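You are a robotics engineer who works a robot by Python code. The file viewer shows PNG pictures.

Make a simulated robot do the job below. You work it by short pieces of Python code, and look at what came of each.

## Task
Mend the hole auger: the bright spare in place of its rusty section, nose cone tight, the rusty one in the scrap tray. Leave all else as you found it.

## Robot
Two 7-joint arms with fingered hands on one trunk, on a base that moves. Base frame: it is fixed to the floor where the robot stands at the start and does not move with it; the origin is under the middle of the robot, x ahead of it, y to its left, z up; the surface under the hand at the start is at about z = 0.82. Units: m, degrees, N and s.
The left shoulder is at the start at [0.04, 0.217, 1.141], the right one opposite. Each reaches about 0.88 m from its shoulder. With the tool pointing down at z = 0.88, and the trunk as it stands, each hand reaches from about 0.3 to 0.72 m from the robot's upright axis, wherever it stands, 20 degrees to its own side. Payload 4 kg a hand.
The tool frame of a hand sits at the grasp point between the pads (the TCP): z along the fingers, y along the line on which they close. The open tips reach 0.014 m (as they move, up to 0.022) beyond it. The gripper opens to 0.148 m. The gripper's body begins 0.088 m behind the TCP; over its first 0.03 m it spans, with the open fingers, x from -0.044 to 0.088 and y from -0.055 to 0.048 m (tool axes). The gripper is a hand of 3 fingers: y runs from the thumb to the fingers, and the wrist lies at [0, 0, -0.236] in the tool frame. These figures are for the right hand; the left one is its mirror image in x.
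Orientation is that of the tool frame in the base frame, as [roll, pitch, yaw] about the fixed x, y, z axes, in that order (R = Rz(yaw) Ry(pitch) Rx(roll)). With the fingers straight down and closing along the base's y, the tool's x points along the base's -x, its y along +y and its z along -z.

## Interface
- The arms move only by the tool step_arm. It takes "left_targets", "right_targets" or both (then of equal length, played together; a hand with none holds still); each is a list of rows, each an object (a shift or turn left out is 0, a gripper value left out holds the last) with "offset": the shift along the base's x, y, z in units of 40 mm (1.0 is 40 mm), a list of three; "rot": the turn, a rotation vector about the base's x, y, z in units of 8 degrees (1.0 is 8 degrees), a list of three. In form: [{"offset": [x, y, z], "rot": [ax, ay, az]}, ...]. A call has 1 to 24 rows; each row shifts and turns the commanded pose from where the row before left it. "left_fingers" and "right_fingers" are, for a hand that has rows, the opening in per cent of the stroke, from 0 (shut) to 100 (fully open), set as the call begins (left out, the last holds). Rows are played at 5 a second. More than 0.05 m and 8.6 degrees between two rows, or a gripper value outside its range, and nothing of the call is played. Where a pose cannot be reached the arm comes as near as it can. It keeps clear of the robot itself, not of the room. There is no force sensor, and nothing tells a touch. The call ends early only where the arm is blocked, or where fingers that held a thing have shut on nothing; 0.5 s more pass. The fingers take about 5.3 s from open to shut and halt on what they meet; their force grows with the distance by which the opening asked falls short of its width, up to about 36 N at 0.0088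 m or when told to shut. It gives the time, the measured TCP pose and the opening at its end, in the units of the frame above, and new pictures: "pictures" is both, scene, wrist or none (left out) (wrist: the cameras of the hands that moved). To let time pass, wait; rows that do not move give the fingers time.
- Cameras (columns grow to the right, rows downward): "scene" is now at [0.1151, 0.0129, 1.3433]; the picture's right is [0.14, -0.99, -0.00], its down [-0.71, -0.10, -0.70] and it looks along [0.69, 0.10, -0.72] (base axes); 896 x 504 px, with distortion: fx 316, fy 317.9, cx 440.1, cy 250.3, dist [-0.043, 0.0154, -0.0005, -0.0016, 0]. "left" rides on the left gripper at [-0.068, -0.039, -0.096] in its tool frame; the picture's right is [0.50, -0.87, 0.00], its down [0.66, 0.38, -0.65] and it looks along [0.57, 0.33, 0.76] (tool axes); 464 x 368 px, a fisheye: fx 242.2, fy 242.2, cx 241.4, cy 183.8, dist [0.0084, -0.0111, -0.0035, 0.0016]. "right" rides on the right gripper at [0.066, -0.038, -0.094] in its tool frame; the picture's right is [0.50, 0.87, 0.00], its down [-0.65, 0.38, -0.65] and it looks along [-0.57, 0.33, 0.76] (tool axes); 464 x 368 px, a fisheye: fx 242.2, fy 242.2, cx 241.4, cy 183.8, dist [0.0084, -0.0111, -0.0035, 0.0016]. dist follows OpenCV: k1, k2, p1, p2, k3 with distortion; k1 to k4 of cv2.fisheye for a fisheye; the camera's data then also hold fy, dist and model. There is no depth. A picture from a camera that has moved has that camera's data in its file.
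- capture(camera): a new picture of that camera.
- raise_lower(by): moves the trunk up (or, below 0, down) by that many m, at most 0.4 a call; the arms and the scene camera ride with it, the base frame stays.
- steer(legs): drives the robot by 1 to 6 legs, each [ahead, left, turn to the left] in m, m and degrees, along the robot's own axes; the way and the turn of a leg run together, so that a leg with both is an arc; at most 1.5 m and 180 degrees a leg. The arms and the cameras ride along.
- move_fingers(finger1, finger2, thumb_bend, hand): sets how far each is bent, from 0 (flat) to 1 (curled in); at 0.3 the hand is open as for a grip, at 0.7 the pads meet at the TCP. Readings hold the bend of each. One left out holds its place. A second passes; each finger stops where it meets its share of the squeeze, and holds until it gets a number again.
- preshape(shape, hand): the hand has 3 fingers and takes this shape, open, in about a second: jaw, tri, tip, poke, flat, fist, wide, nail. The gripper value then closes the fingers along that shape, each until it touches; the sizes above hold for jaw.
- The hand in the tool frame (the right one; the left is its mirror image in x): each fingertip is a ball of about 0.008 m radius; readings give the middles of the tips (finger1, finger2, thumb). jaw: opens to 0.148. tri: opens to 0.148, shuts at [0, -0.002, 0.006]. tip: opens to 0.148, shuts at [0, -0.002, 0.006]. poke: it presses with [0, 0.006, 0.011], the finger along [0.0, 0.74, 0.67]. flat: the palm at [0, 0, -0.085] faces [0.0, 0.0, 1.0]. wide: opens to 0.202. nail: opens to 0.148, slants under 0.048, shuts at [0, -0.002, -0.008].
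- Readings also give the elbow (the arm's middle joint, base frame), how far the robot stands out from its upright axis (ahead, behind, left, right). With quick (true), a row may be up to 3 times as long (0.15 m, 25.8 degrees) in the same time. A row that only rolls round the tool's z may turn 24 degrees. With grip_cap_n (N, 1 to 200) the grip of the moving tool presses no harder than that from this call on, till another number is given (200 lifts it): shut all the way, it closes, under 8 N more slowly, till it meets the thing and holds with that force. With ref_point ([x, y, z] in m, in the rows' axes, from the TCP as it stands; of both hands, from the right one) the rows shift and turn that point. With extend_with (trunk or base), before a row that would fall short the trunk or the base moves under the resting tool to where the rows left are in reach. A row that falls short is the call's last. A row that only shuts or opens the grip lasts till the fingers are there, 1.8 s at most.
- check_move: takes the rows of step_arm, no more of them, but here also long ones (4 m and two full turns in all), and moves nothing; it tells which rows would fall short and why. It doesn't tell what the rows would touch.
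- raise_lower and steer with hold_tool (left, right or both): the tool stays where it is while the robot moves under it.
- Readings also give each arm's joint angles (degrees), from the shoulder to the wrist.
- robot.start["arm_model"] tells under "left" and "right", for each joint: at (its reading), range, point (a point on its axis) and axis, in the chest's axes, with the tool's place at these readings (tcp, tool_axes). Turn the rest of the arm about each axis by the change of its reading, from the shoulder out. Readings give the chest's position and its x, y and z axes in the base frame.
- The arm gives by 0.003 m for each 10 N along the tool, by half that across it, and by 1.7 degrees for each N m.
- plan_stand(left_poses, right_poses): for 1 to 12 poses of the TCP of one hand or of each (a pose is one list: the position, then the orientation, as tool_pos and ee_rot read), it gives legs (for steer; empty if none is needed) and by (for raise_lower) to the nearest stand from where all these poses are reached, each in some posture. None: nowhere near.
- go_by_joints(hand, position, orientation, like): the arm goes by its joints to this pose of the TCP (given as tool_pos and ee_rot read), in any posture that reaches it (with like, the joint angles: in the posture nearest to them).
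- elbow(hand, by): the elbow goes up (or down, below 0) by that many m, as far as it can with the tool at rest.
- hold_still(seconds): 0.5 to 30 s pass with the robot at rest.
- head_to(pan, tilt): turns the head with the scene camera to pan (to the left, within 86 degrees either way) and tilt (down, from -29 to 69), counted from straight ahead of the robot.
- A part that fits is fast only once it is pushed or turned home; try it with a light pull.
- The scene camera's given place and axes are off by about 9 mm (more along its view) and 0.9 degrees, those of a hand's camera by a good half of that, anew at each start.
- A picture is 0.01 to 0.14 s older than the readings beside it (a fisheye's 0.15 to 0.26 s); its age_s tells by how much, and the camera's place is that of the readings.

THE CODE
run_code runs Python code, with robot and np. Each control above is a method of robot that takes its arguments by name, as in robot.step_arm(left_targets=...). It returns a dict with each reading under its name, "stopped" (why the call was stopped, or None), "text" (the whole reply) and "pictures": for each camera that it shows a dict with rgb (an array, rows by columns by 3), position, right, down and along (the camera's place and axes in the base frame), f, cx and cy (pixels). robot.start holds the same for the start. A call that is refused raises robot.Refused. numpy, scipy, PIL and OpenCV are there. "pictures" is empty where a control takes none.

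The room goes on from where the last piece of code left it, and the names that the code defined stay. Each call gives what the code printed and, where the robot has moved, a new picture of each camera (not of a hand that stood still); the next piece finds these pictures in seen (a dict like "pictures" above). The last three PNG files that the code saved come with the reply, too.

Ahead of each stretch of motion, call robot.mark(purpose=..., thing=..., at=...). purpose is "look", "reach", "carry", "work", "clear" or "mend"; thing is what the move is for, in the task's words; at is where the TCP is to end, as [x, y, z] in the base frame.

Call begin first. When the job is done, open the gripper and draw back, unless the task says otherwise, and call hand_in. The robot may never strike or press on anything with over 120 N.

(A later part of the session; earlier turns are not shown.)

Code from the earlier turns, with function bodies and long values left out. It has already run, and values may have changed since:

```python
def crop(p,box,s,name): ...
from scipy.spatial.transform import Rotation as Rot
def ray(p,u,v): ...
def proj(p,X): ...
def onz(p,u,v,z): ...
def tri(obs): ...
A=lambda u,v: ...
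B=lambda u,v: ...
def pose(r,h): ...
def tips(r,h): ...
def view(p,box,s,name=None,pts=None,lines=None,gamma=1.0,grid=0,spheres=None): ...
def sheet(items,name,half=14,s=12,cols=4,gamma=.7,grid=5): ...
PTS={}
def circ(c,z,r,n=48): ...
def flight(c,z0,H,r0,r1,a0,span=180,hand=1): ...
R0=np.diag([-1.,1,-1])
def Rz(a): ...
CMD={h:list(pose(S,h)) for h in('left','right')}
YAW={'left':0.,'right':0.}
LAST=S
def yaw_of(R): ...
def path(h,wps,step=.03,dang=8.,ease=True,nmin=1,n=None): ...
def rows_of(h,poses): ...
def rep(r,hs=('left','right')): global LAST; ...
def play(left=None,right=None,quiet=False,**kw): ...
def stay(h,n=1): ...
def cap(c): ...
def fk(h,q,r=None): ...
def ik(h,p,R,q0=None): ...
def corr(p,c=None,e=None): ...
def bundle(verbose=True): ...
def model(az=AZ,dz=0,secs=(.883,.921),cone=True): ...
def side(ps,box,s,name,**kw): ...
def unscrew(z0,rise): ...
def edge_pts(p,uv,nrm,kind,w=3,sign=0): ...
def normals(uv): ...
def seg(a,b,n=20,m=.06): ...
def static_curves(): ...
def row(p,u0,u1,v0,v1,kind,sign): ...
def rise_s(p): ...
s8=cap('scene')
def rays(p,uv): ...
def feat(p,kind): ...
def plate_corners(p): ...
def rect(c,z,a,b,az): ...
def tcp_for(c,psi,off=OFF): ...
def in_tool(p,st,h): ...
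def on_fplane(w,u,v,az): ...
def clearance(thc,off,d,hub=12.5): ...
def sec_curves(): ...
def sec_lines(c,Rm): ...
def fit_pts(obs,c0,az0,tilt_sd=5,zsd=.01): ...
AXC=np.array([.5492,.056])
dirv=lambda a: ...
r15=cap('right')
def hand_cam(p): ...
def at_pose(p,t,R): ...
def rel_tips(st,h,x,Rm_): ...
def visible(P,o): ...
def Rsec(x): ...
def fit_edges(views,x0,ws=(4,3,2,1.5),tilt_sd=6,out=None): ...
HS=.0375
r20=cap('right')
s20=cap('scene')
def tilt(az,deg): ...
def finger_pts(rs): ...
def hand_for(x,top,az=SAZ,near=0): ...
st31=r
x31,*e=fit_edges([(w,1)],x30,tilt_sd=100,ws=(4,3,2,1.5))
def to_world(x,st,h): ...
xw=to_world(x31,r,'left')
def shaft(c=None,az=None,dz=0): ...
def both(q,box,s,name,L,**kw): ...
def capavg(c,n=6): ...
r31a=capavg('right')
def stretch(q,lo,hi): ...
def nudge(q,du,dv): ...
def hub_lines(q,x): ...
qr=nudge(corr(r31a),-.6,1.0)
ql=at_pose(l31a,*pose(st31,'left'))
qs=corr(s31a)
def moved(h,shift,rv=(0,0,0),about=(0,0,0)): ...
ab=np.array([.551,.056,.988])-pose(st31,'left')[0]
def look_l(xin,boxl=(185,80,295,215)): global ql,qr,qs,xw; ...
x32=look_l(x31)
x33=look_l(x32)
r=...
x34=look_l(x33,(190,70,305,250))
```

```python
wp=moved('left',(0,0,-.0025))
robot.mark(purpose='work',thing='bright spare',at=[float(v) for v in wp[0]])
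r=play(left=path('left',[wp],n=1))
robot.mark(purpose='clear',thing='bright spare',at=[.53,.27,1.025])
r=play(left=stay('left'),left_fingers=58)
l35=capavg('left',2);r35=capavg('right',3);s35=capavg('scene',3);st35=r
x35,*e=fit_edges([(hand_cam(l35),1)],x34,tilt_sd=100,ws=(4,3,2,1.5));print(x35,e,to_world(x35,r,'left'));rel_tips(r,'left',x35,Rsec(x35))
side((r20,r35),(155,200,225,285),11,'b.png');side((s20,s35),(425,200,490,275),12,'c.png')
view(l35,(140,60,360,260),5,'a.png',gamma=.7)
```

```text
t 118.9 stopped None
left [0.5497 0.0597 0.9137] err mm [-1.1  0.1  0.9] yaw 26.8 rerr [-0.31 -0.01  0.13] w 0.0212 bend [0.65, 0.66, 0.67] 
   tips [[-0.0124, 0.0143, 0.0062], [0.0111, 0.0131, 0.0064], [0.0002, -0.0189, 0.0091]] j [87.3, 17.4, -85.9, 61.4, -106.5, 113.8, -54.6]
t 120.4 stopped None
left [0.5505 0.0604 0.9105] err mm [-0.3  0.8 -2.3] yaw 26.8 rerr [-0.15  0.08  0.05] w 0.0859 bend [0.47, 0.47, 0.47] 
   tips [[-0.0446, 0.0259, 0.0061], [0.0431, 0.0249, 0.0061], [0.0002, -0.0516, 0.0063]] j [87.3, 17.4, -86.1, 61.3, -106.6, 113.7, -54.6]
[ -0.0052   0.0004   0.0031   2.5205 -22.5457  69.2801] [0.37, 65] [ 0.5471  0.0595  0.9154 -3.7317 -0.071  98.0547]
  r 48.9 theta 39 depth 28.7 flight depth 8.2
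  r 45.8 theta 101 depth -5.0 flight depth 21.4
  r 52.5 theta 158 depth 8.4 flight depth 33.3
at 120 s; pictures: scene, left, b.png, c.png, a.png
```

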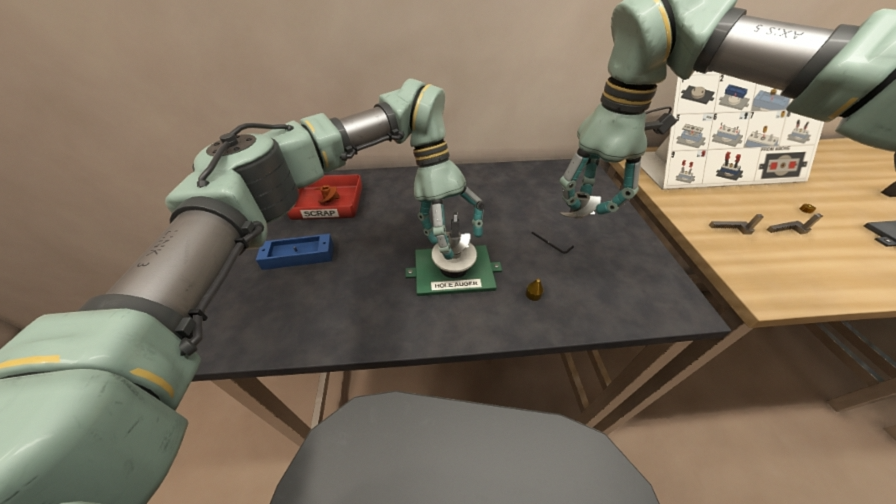

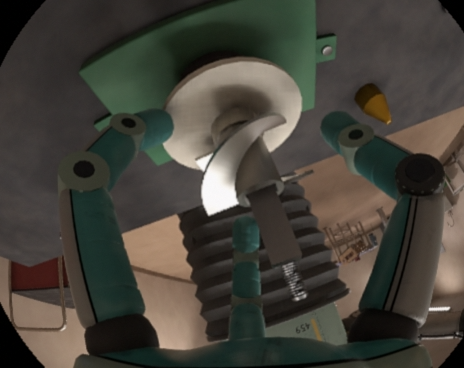

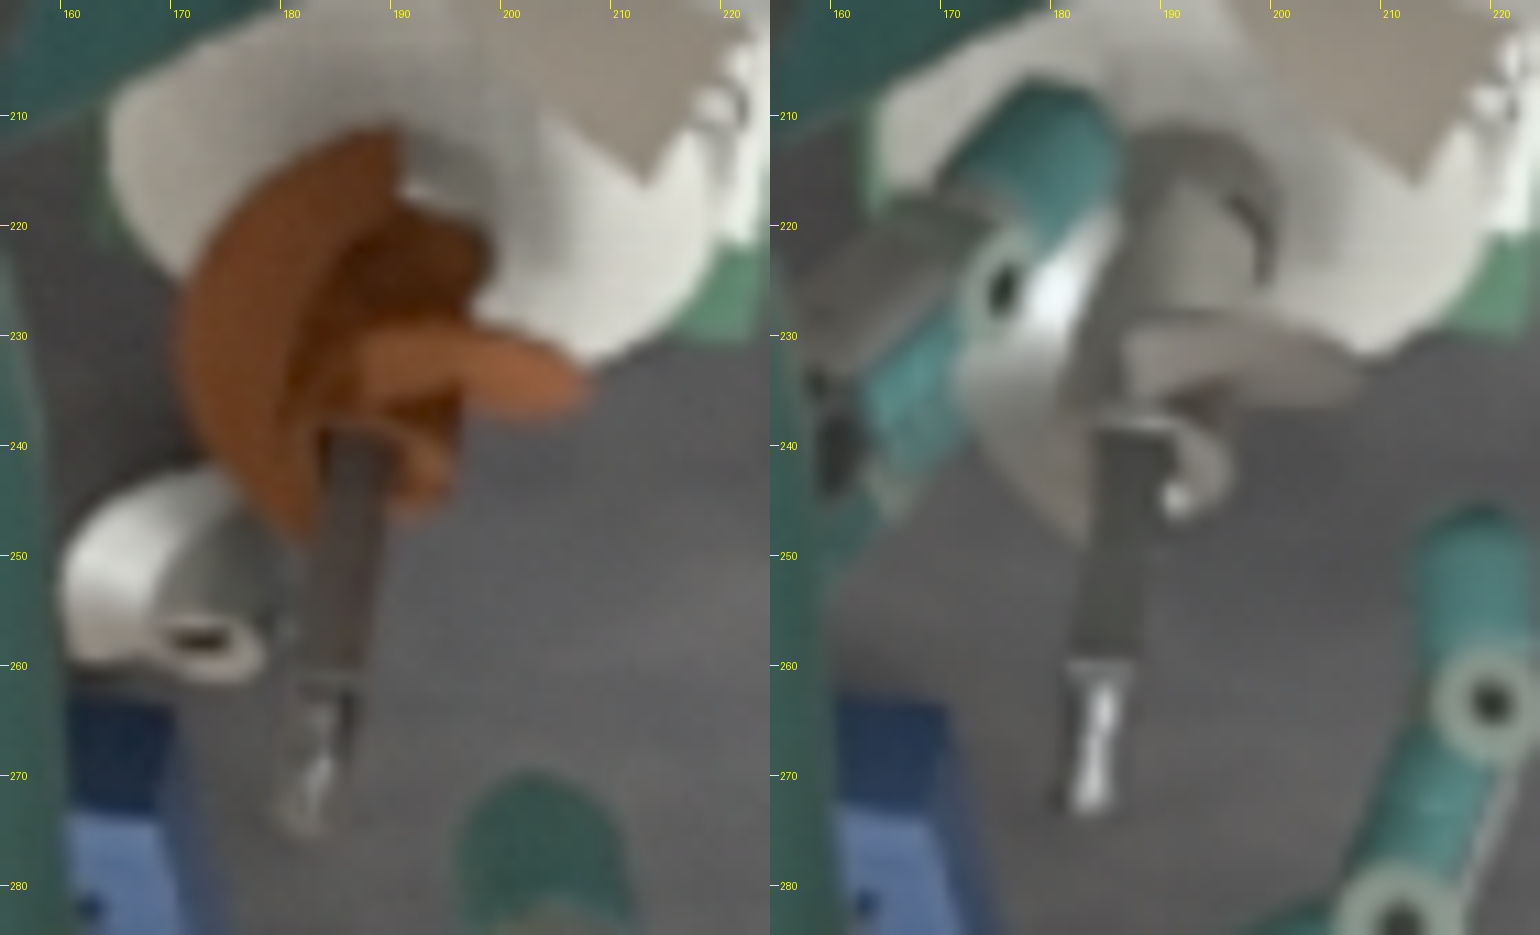

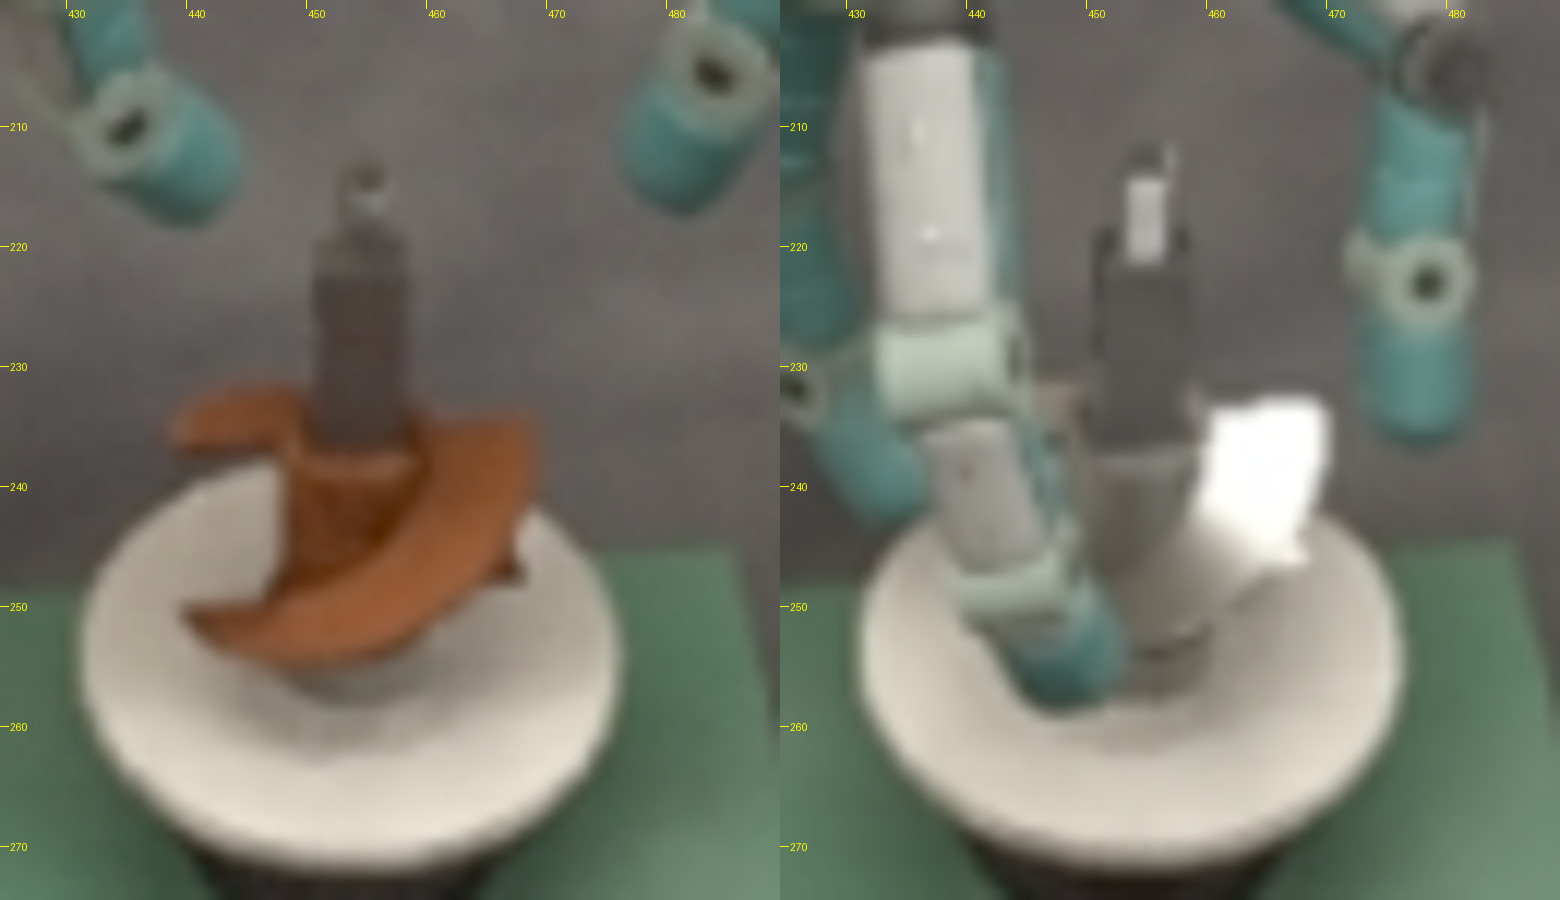

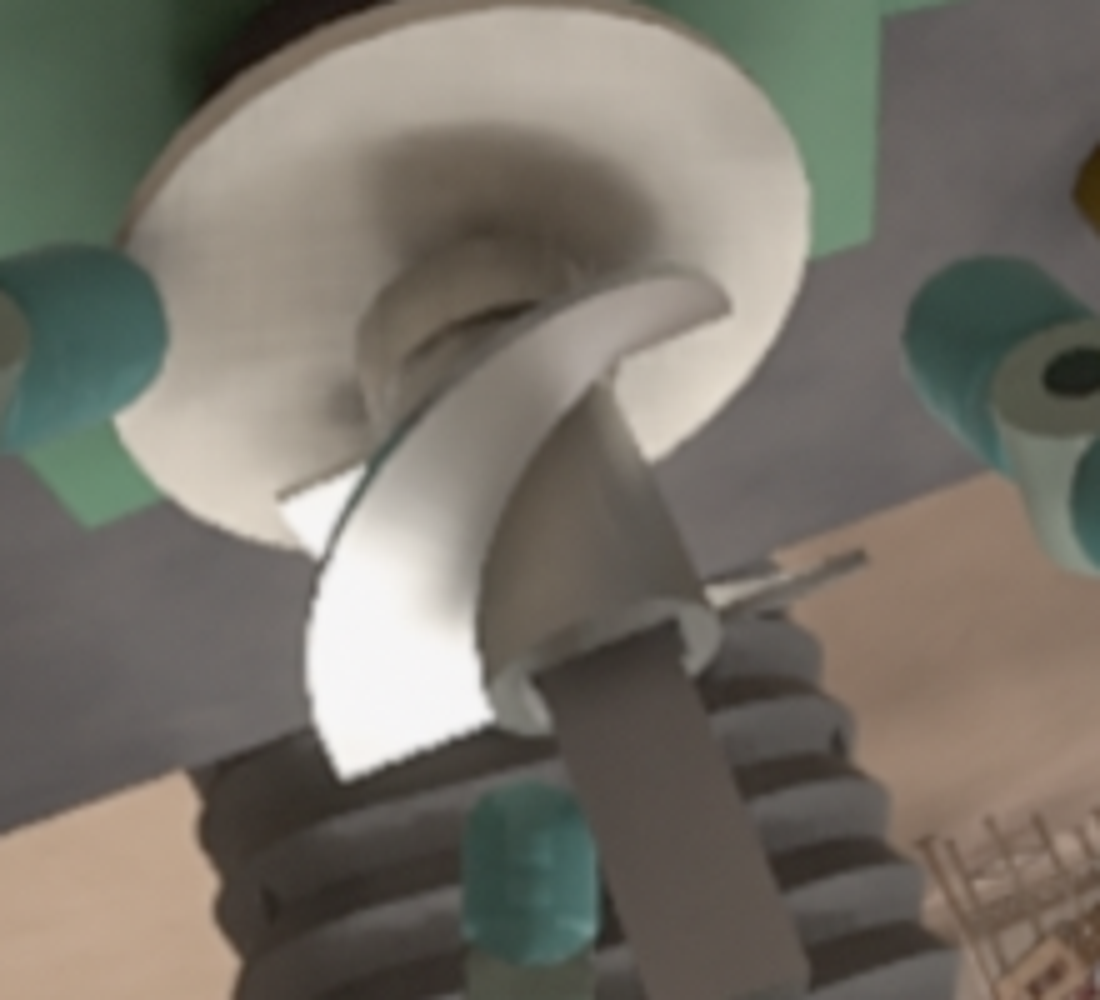

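```python
xr=np.array([.0087,-.0044,-.0008,1.4,3.1,5.7])
HR=hand_for(xr,np.r_[AXC,1.02],near=90);print(HR)
w0=moved('left',(0,0,.115))
pl=path('left',[w0,(np.array([.545,.12,1.035]),48,w0[2]*.7),(np.array([.53,.275,1.025]),105)],step=.028)
robot.mark(purpose='clear',thing='bright spare',at=[.53,.275,1.025])
r=play(left=pl)
robot.mark(purpose='carry',thing='upper bright section',at=[float(HR[0][0]),float(HR[0][1]),.961])
r=play(right=path('right',[(HR[0]+[.001,-.03,.006],HR[1]-1,HR[2]),HR],step=.03))
def look_r(xin,boxr=(180,70,295,225)):
    global ql,qr,qs,xw
    r=LAST;p=capavg('right',3);qr=at_pose(p,*pose(r,'right'));ql=nudge(corr({**capavg('left',4),**{k:l36[k] for k in('position','right','down','along')}}),*NL);qs=corr(capavg('scene',3))
    x,*e=fit_edges([(hand_cam(p),1)],xin,tilt_sd=100,ws=(4,3,2,1.5));xw=to_world(x,r,'right');print('in hand',x,e,'\nworld',xw,'bottom',xw[:3]+Rsec(xw)@[0,0,-HS])
    L=sec_lines(xw[:3],Rsec(xw))+shaft();u0=int(proj(ql,np.r_[AXC,.975])[0,0])
    both(stretch(ql,30,170),(u0-32,205,u0+32,320),11,'b.png',L+hub_lines(ql,xw))
    both(stretch(qr,20,220),boxr,6.5,'a.png',L+hub_lines(qr,xw))
    both(qs,(425,175,485,265),11,'c.png',L)
    return x
l36=cap('left');NL=(0,0)
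x36=look_r(xr)
```

```text
(array([0.5459, 0.0468, 1.0202]), np.float64(97.1), array([ 0.0567, -0.0176,  0.    ]))
t 124.6 stopped None
left [0.5302 0.2758 1.0251] err mm [0.2 0.8 0.1] yaw 104.9 rerr [ 0.12 -0.07 -0.1 ] w 0.0857 bend [0.47, 0.47, 0.47] 
   tips [[-0.0446, 0.0259, 0.0061], [0.0431, 0.0249, 0.0061], [0.0002, -0.0516, 0.0063]] j [101.5, 44.4, -85.4, 89.9, -128.1, 128.4, 15.8]
t 127.4 stopped None
right [0.5453 0.0483 1.0183] err mm [-0.6  1.5 -1.9] yaw 96.6 rerr [-0.08 -0.21 -0.55] w 0.0252 bend [0.61, 0.63, 0.63] 
   tips [[0.0205, 0.0131, 0.0052], [-0.0183, 0.0094, 0.0062], [0.0002, -0.0199, 0.0065]] j [103.7, 3.5, -90.6, 69.3, -113.5, 111.3, 23.4]
in hand [ 0.0093 -0.0046 -0.0007  2.3612  2.9916  4.1259] [0.16, 122] 
world [  0.5488   0.058    1.0182  -0.0787   0.7583 100.7041] bottom [0.5483 0.058  0.9807]
at 127 s; pictures: scene, right, left, b.png, a.png, c.png
```

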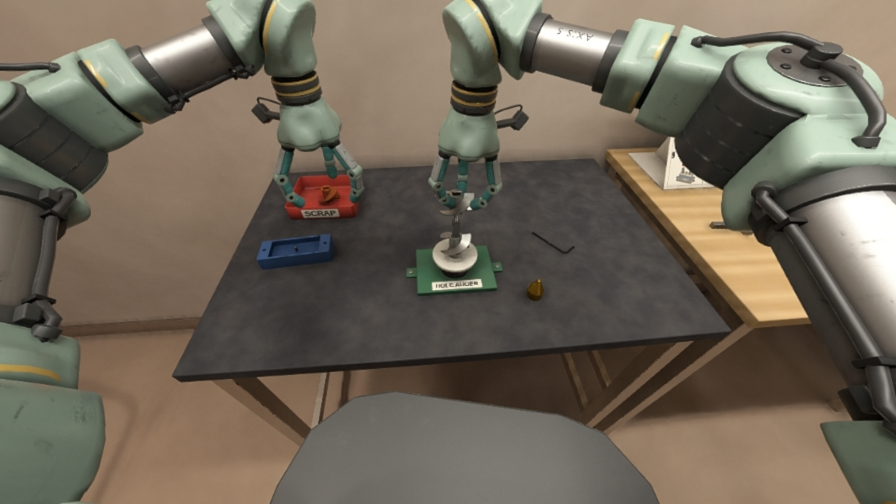

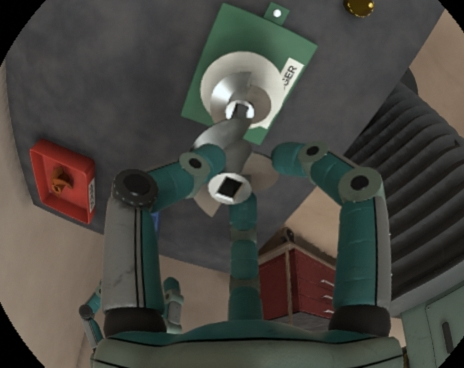

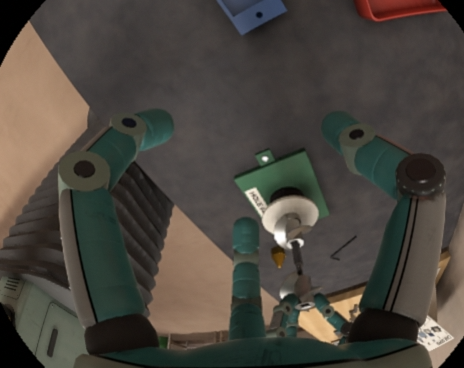

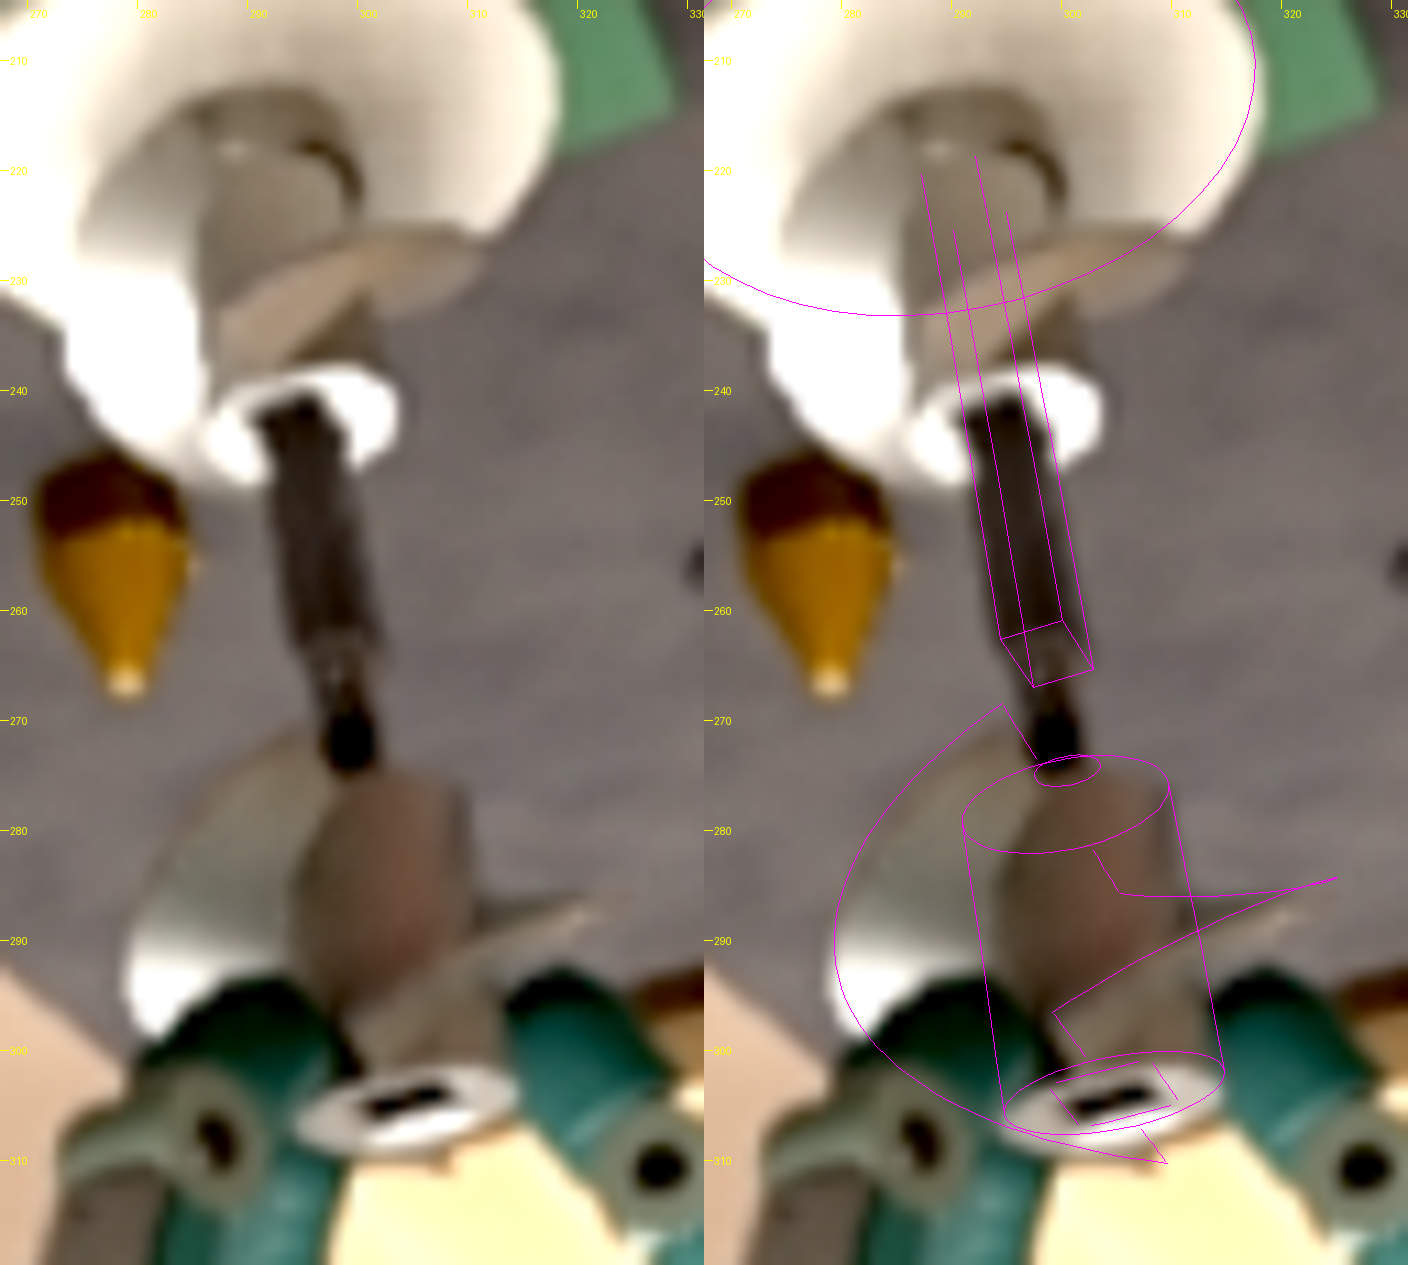

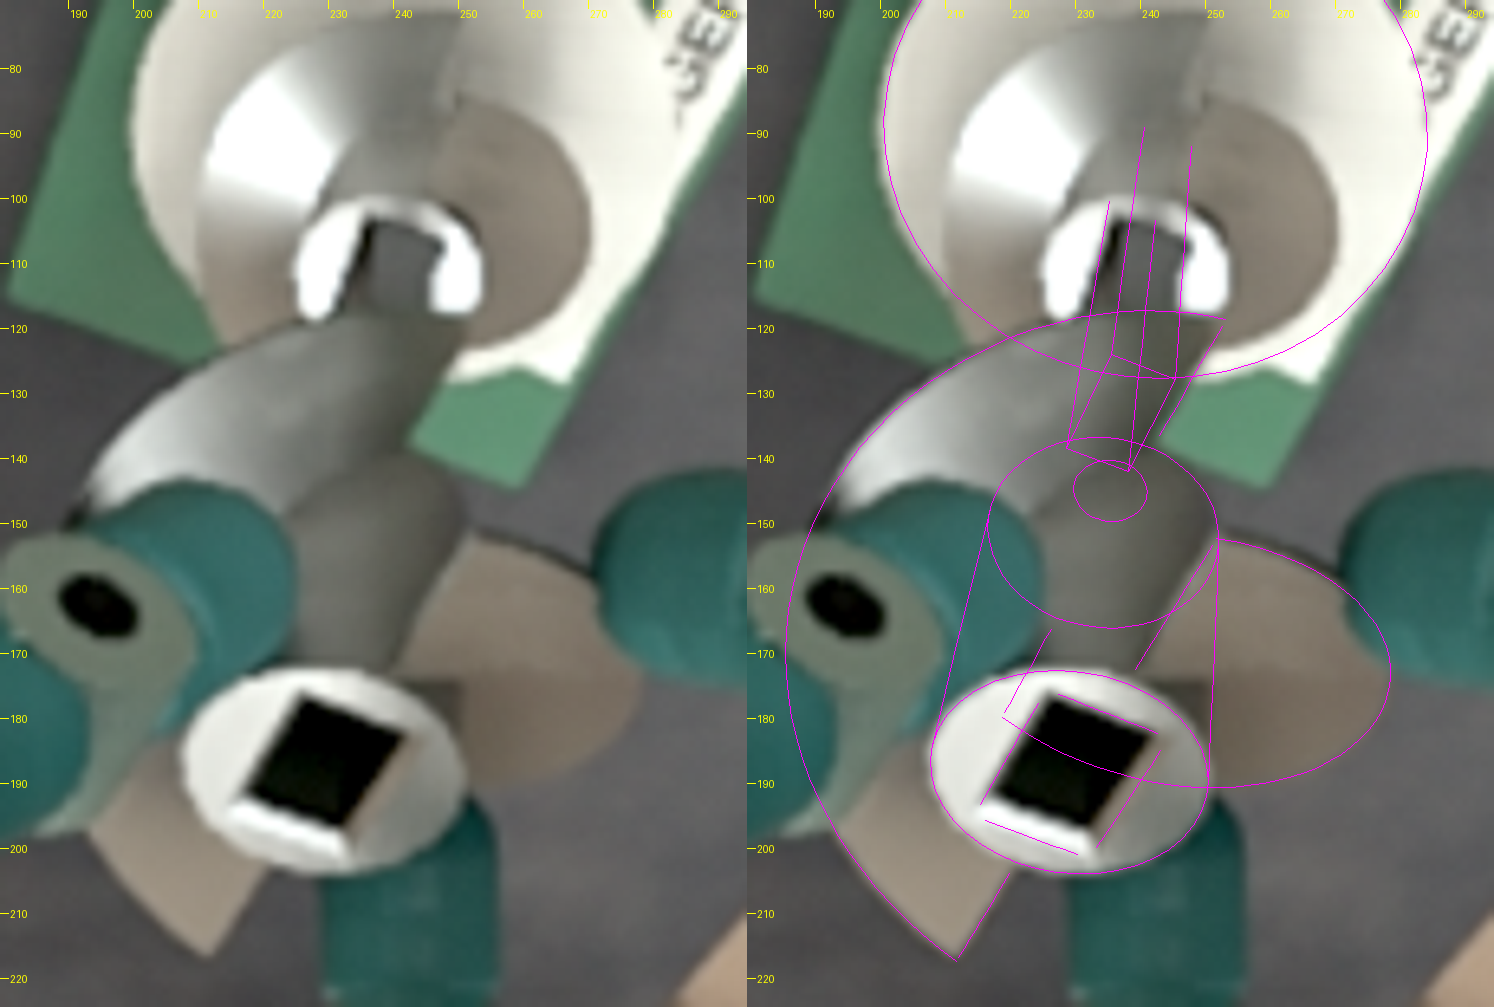

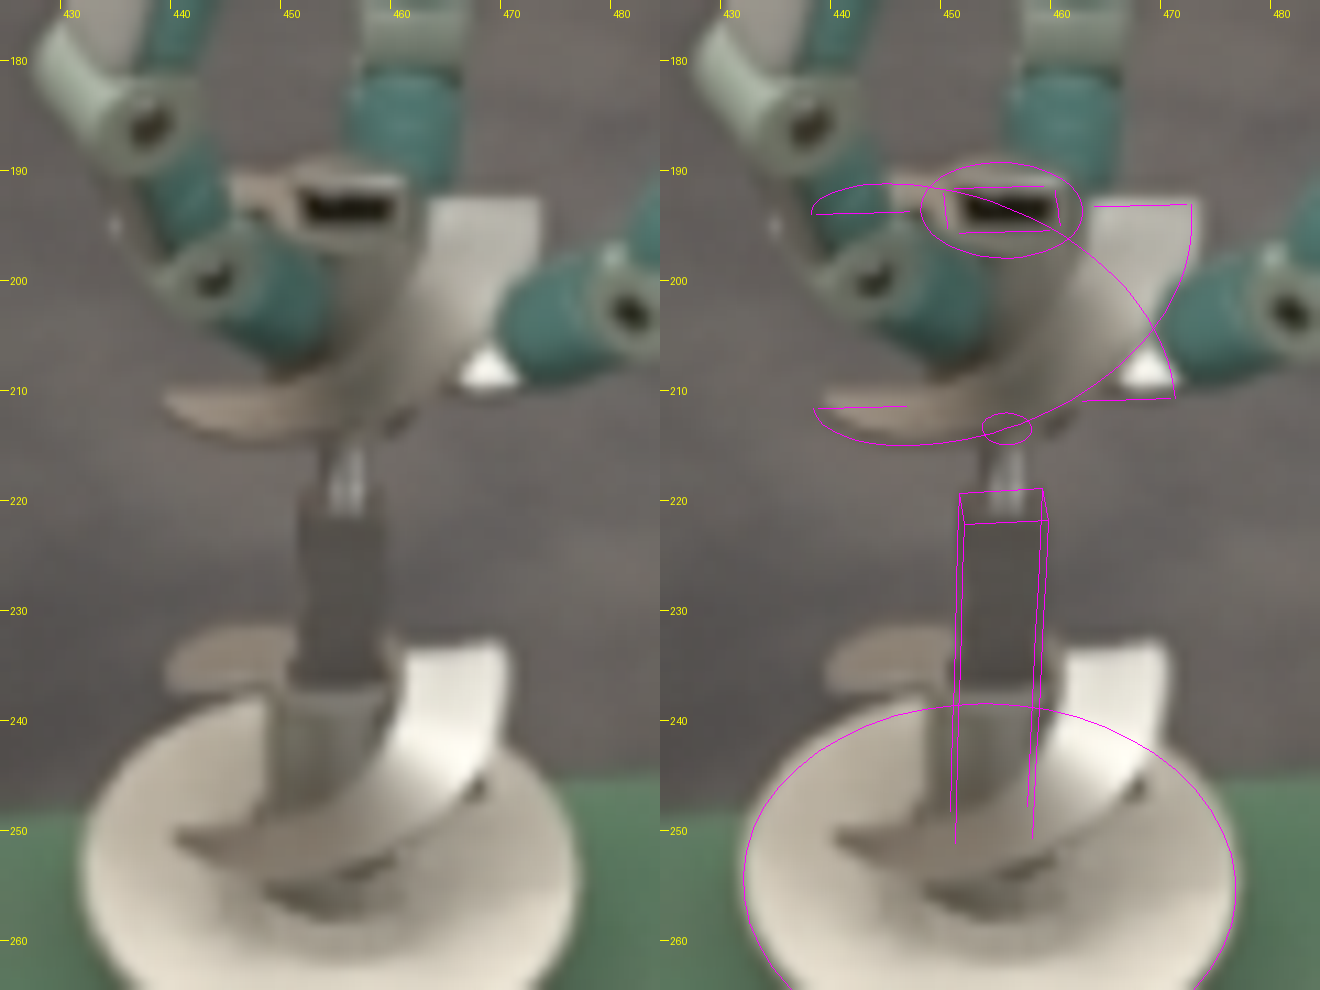

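```python
NL=(-.7,0)
ab=np.array([.5485,.0575,.981])-pose(LAST,'right')[0]
w1=moved('right',(.0007,-.0014,-.002),(0,-.5,2.3),ab)
ps=path('right',[w1],n=2);ps+=[(w1[0]-[0,0,.003*k],ps[-1][1],ps[-1][2]) for k in range(1,5)]
r=play(right=ps)
if r['right_tool_pos'][2]-CMD['right'][0][2]<.0008:
    r=play(right=path('right',[moved('right',(0,0,-.016))],n=4))
x37=look_r(x36)
```

```text
t 129.0 stopped None
right [0.5466 0.0455 1.0043] err mm [-0.   0.2 -1.9] yaw 99.0 rerr [-0.01 -0.11 -0.47] w 0.0249 bend [0.61, 0.63, 0.63] 
   tips [[0.0208, 0.0133, 0.0066], [-0.0183, 0.0094, 0.0062], [0.0002, -0.0199, 0.0065]] j [102.4, 4.0, -91.1, 70.6, -113.9, 109.7, 22.4]
t 130.2 stopped None
right [0.5453 0.0463 0.9889] err mm [-1.3  1.  -1.3] yaw 99.0 rerr [-0.01 -0.11 -0.47] w 0.0249 bend [0.61, 0.63, 0.63] 
   tips [[0.0208, 0.0133, 0.0066], [-0.0183, 0.0094, 0.0062], [0.0002, -0.0199, 0.0065]] j [100.8, 4.3, -91.3, 71.6, -114.6, 108.2, 23.8]
in hand [ 0.0084 -0.0045  0.      1.6123  2.6229  5.8099] [0.21, 117] 
world [  0.5484   0.0553   0.9895   0.4331  -0.3224 104.754 ] bottom [0.5486 0.0556 0.952 ]
at 130 s; pictures: scene, right, b.png, a.png, c.png
```

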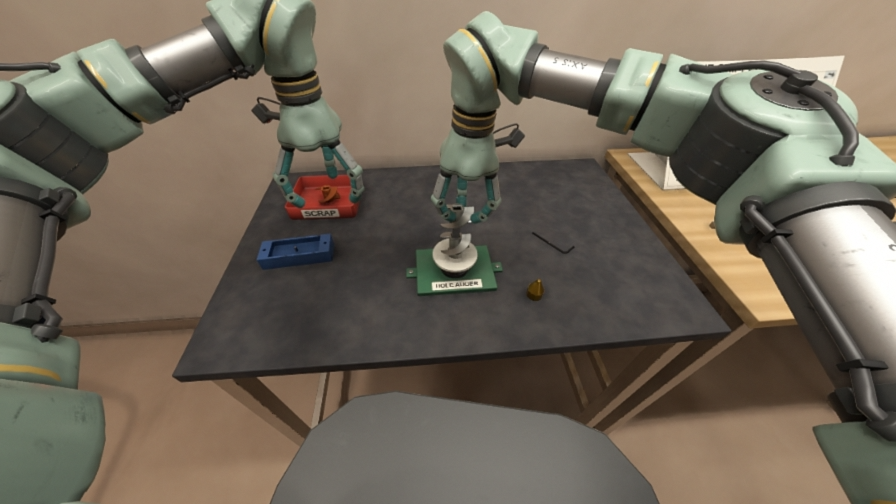

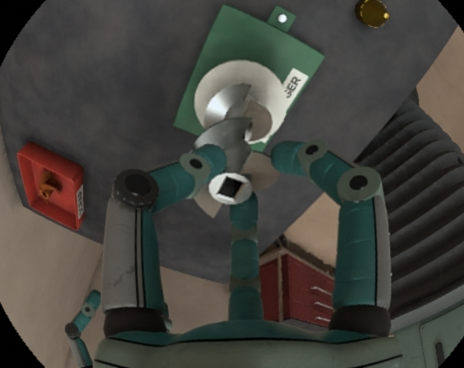

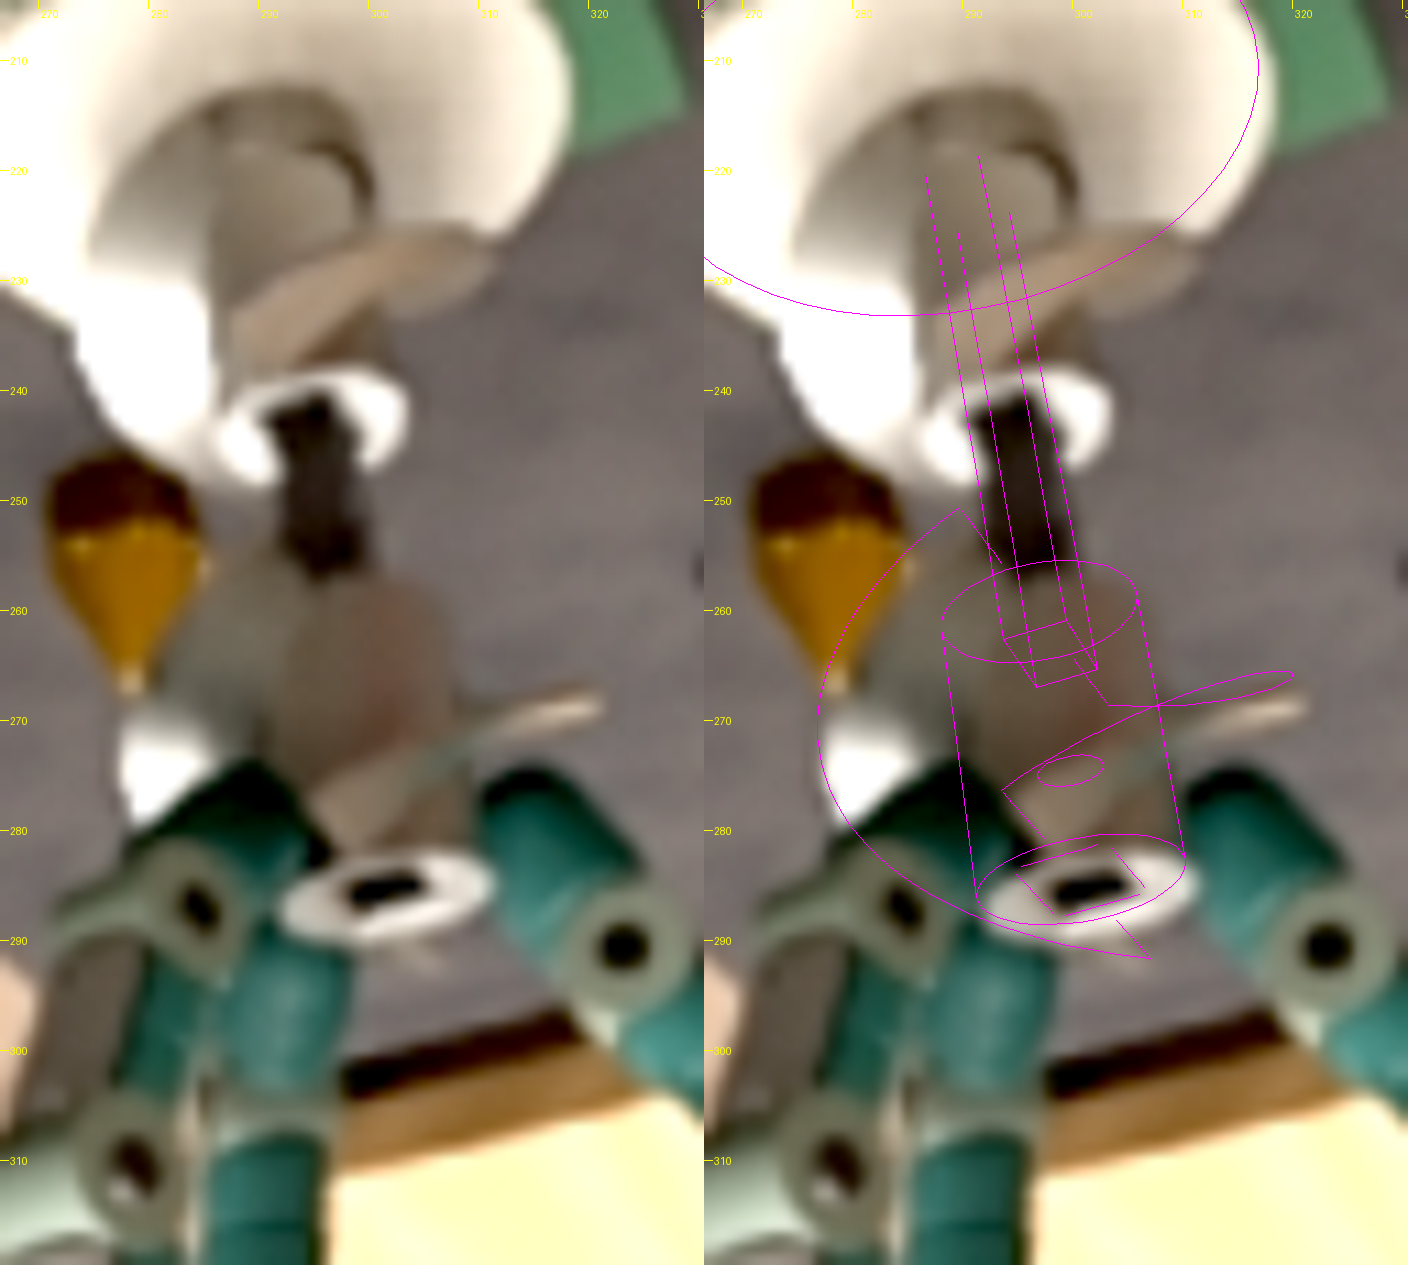

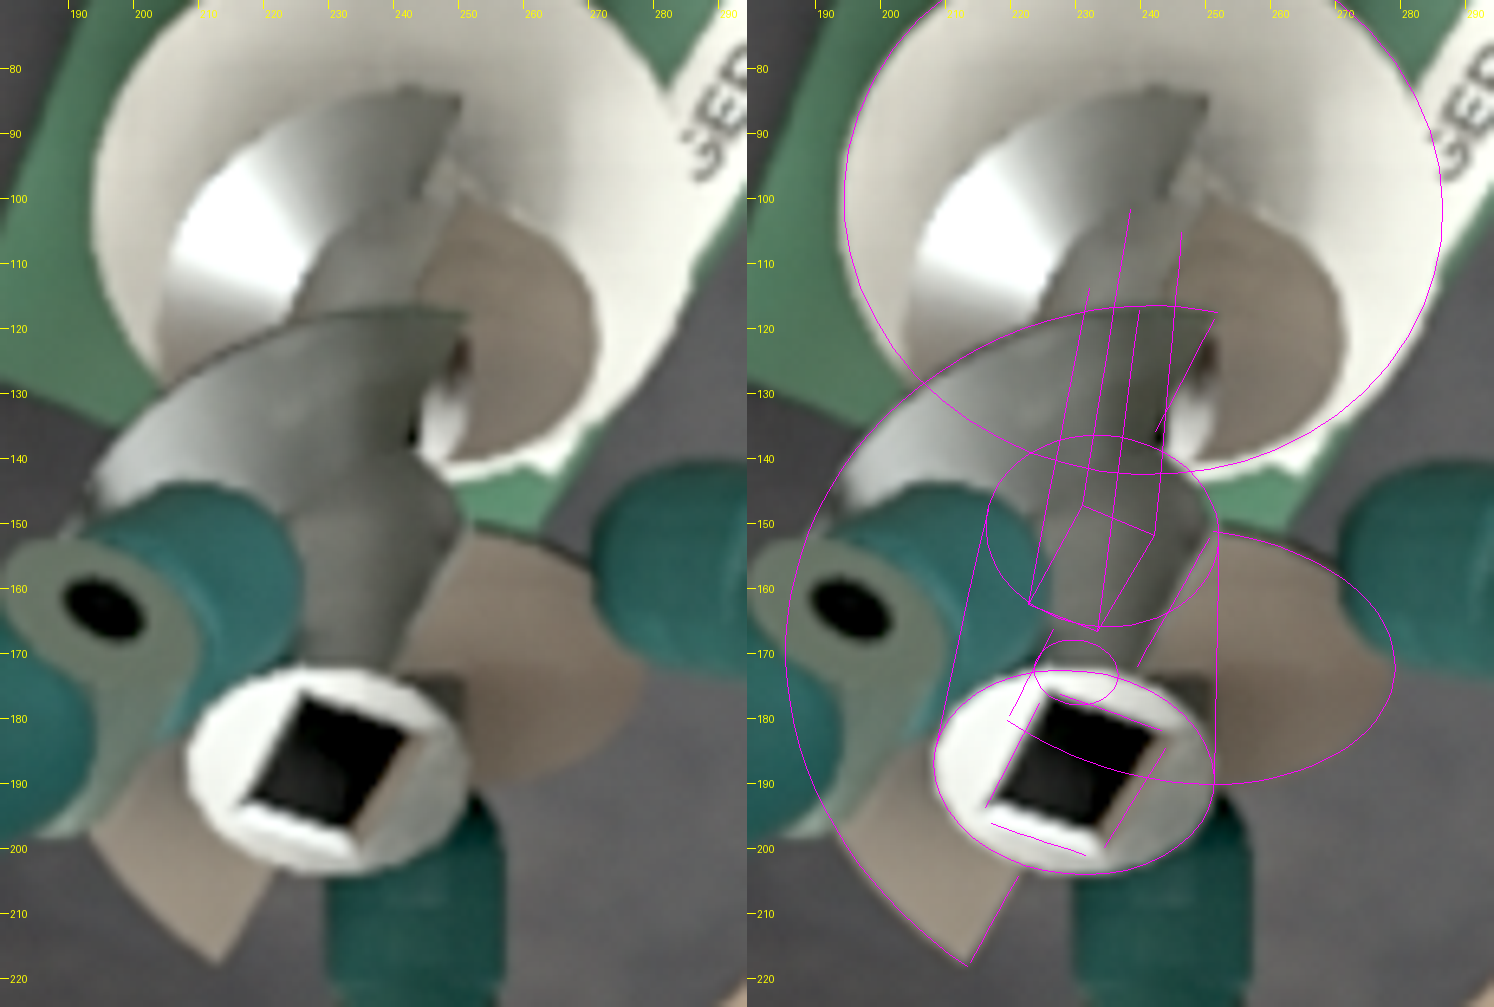

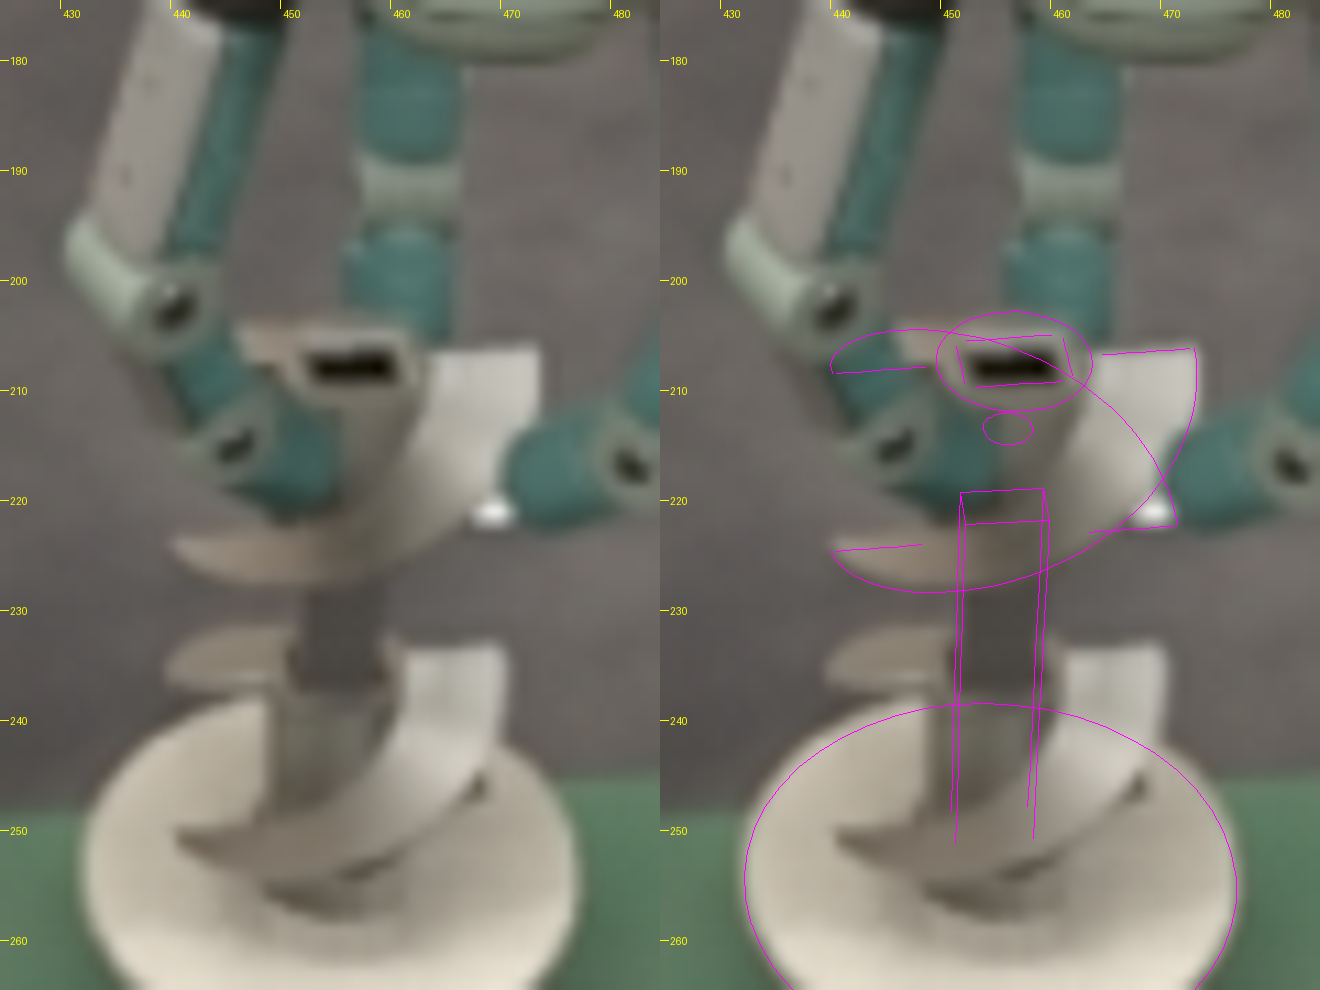

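```python
r=play(right=path('right',[moved('right',(.0003,0,-.0305))],step=.006))
r38=cap('right')
robot.mark(purpose='clear',thing='upper bright section',at=[.546,.046,1.0])
r=play(right=stay('right'),right_fingers=43)
r39=capavg('right',2);s39=capavg('scene',2);st39=r
x39,*e=fit_edges([(hand_cam(r39),1)],x37,tilt_sd=100);print(x39,e,to_world(x39,r,'right'));rel_tips(r,'right',x39,Rsec(x39))
side((r15,r39),(180,85,300,230),6.5,'a.png');side((s8,s39),(425,195,490,270),12,'b.png')
sheet([(r39,*proj(corr(r39),PTS['cone'])[0]),(s39,*proj(corr(s39),PTS['cone'])[0])],'c.png',half=20,s=10)
```

```text
t 131.9 stopped None
right [0.5468 0.0445 0.9599] err mm [-0.1 -0.8  0.2] yaw 99.1 rerr [ 0.19 -0.07 -0.37] w 0.0242 bend [0.61, 0.63, 0.63] 
   tips [[0.0208, 0.0133, 0.0066], [-0.0183, 0.0094, 0.0062], [0.0002, -0.0199, 0.0065]] j [97.9, 4.8, -91.9, 73.1, -115.9, 105.6, 25.8]
t 133.2 stopped None
right [0.5469 0.0452 0.9584] err mm [-0.  -0.1 -1.3] yaw 99.2 rerr [ 0.09 -0.09 -0.27] w 0.0642 bend [0.53, 0.53, 0.52] 
   tips [[0.0335, 0.0202, 0.0062], [-0.0334, 0.0193, 0.0061], [-0.0001, -0.0405, 0.0064]] j [97.7, 4.7, -92.0, 73.0, -116.0, 105.5, 25.8]
[ 0.0107 -0.0049  0.0015  2.6841  2.6034  5.6499] [0.22, 144] [  0.55     0.0565   0.9607   0.3814   0.756  104.823 ]
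  r 50.3 theta 35 depth 10.9 flight depth 7.4
  r 33.1 theta 140 depth 7.7 flight depth 29.5
  r 37.4 theta 112 depth 6.7 flight depth 23.6
at 133 s; pictures: scene, right, a.png, b.png, c.png
```

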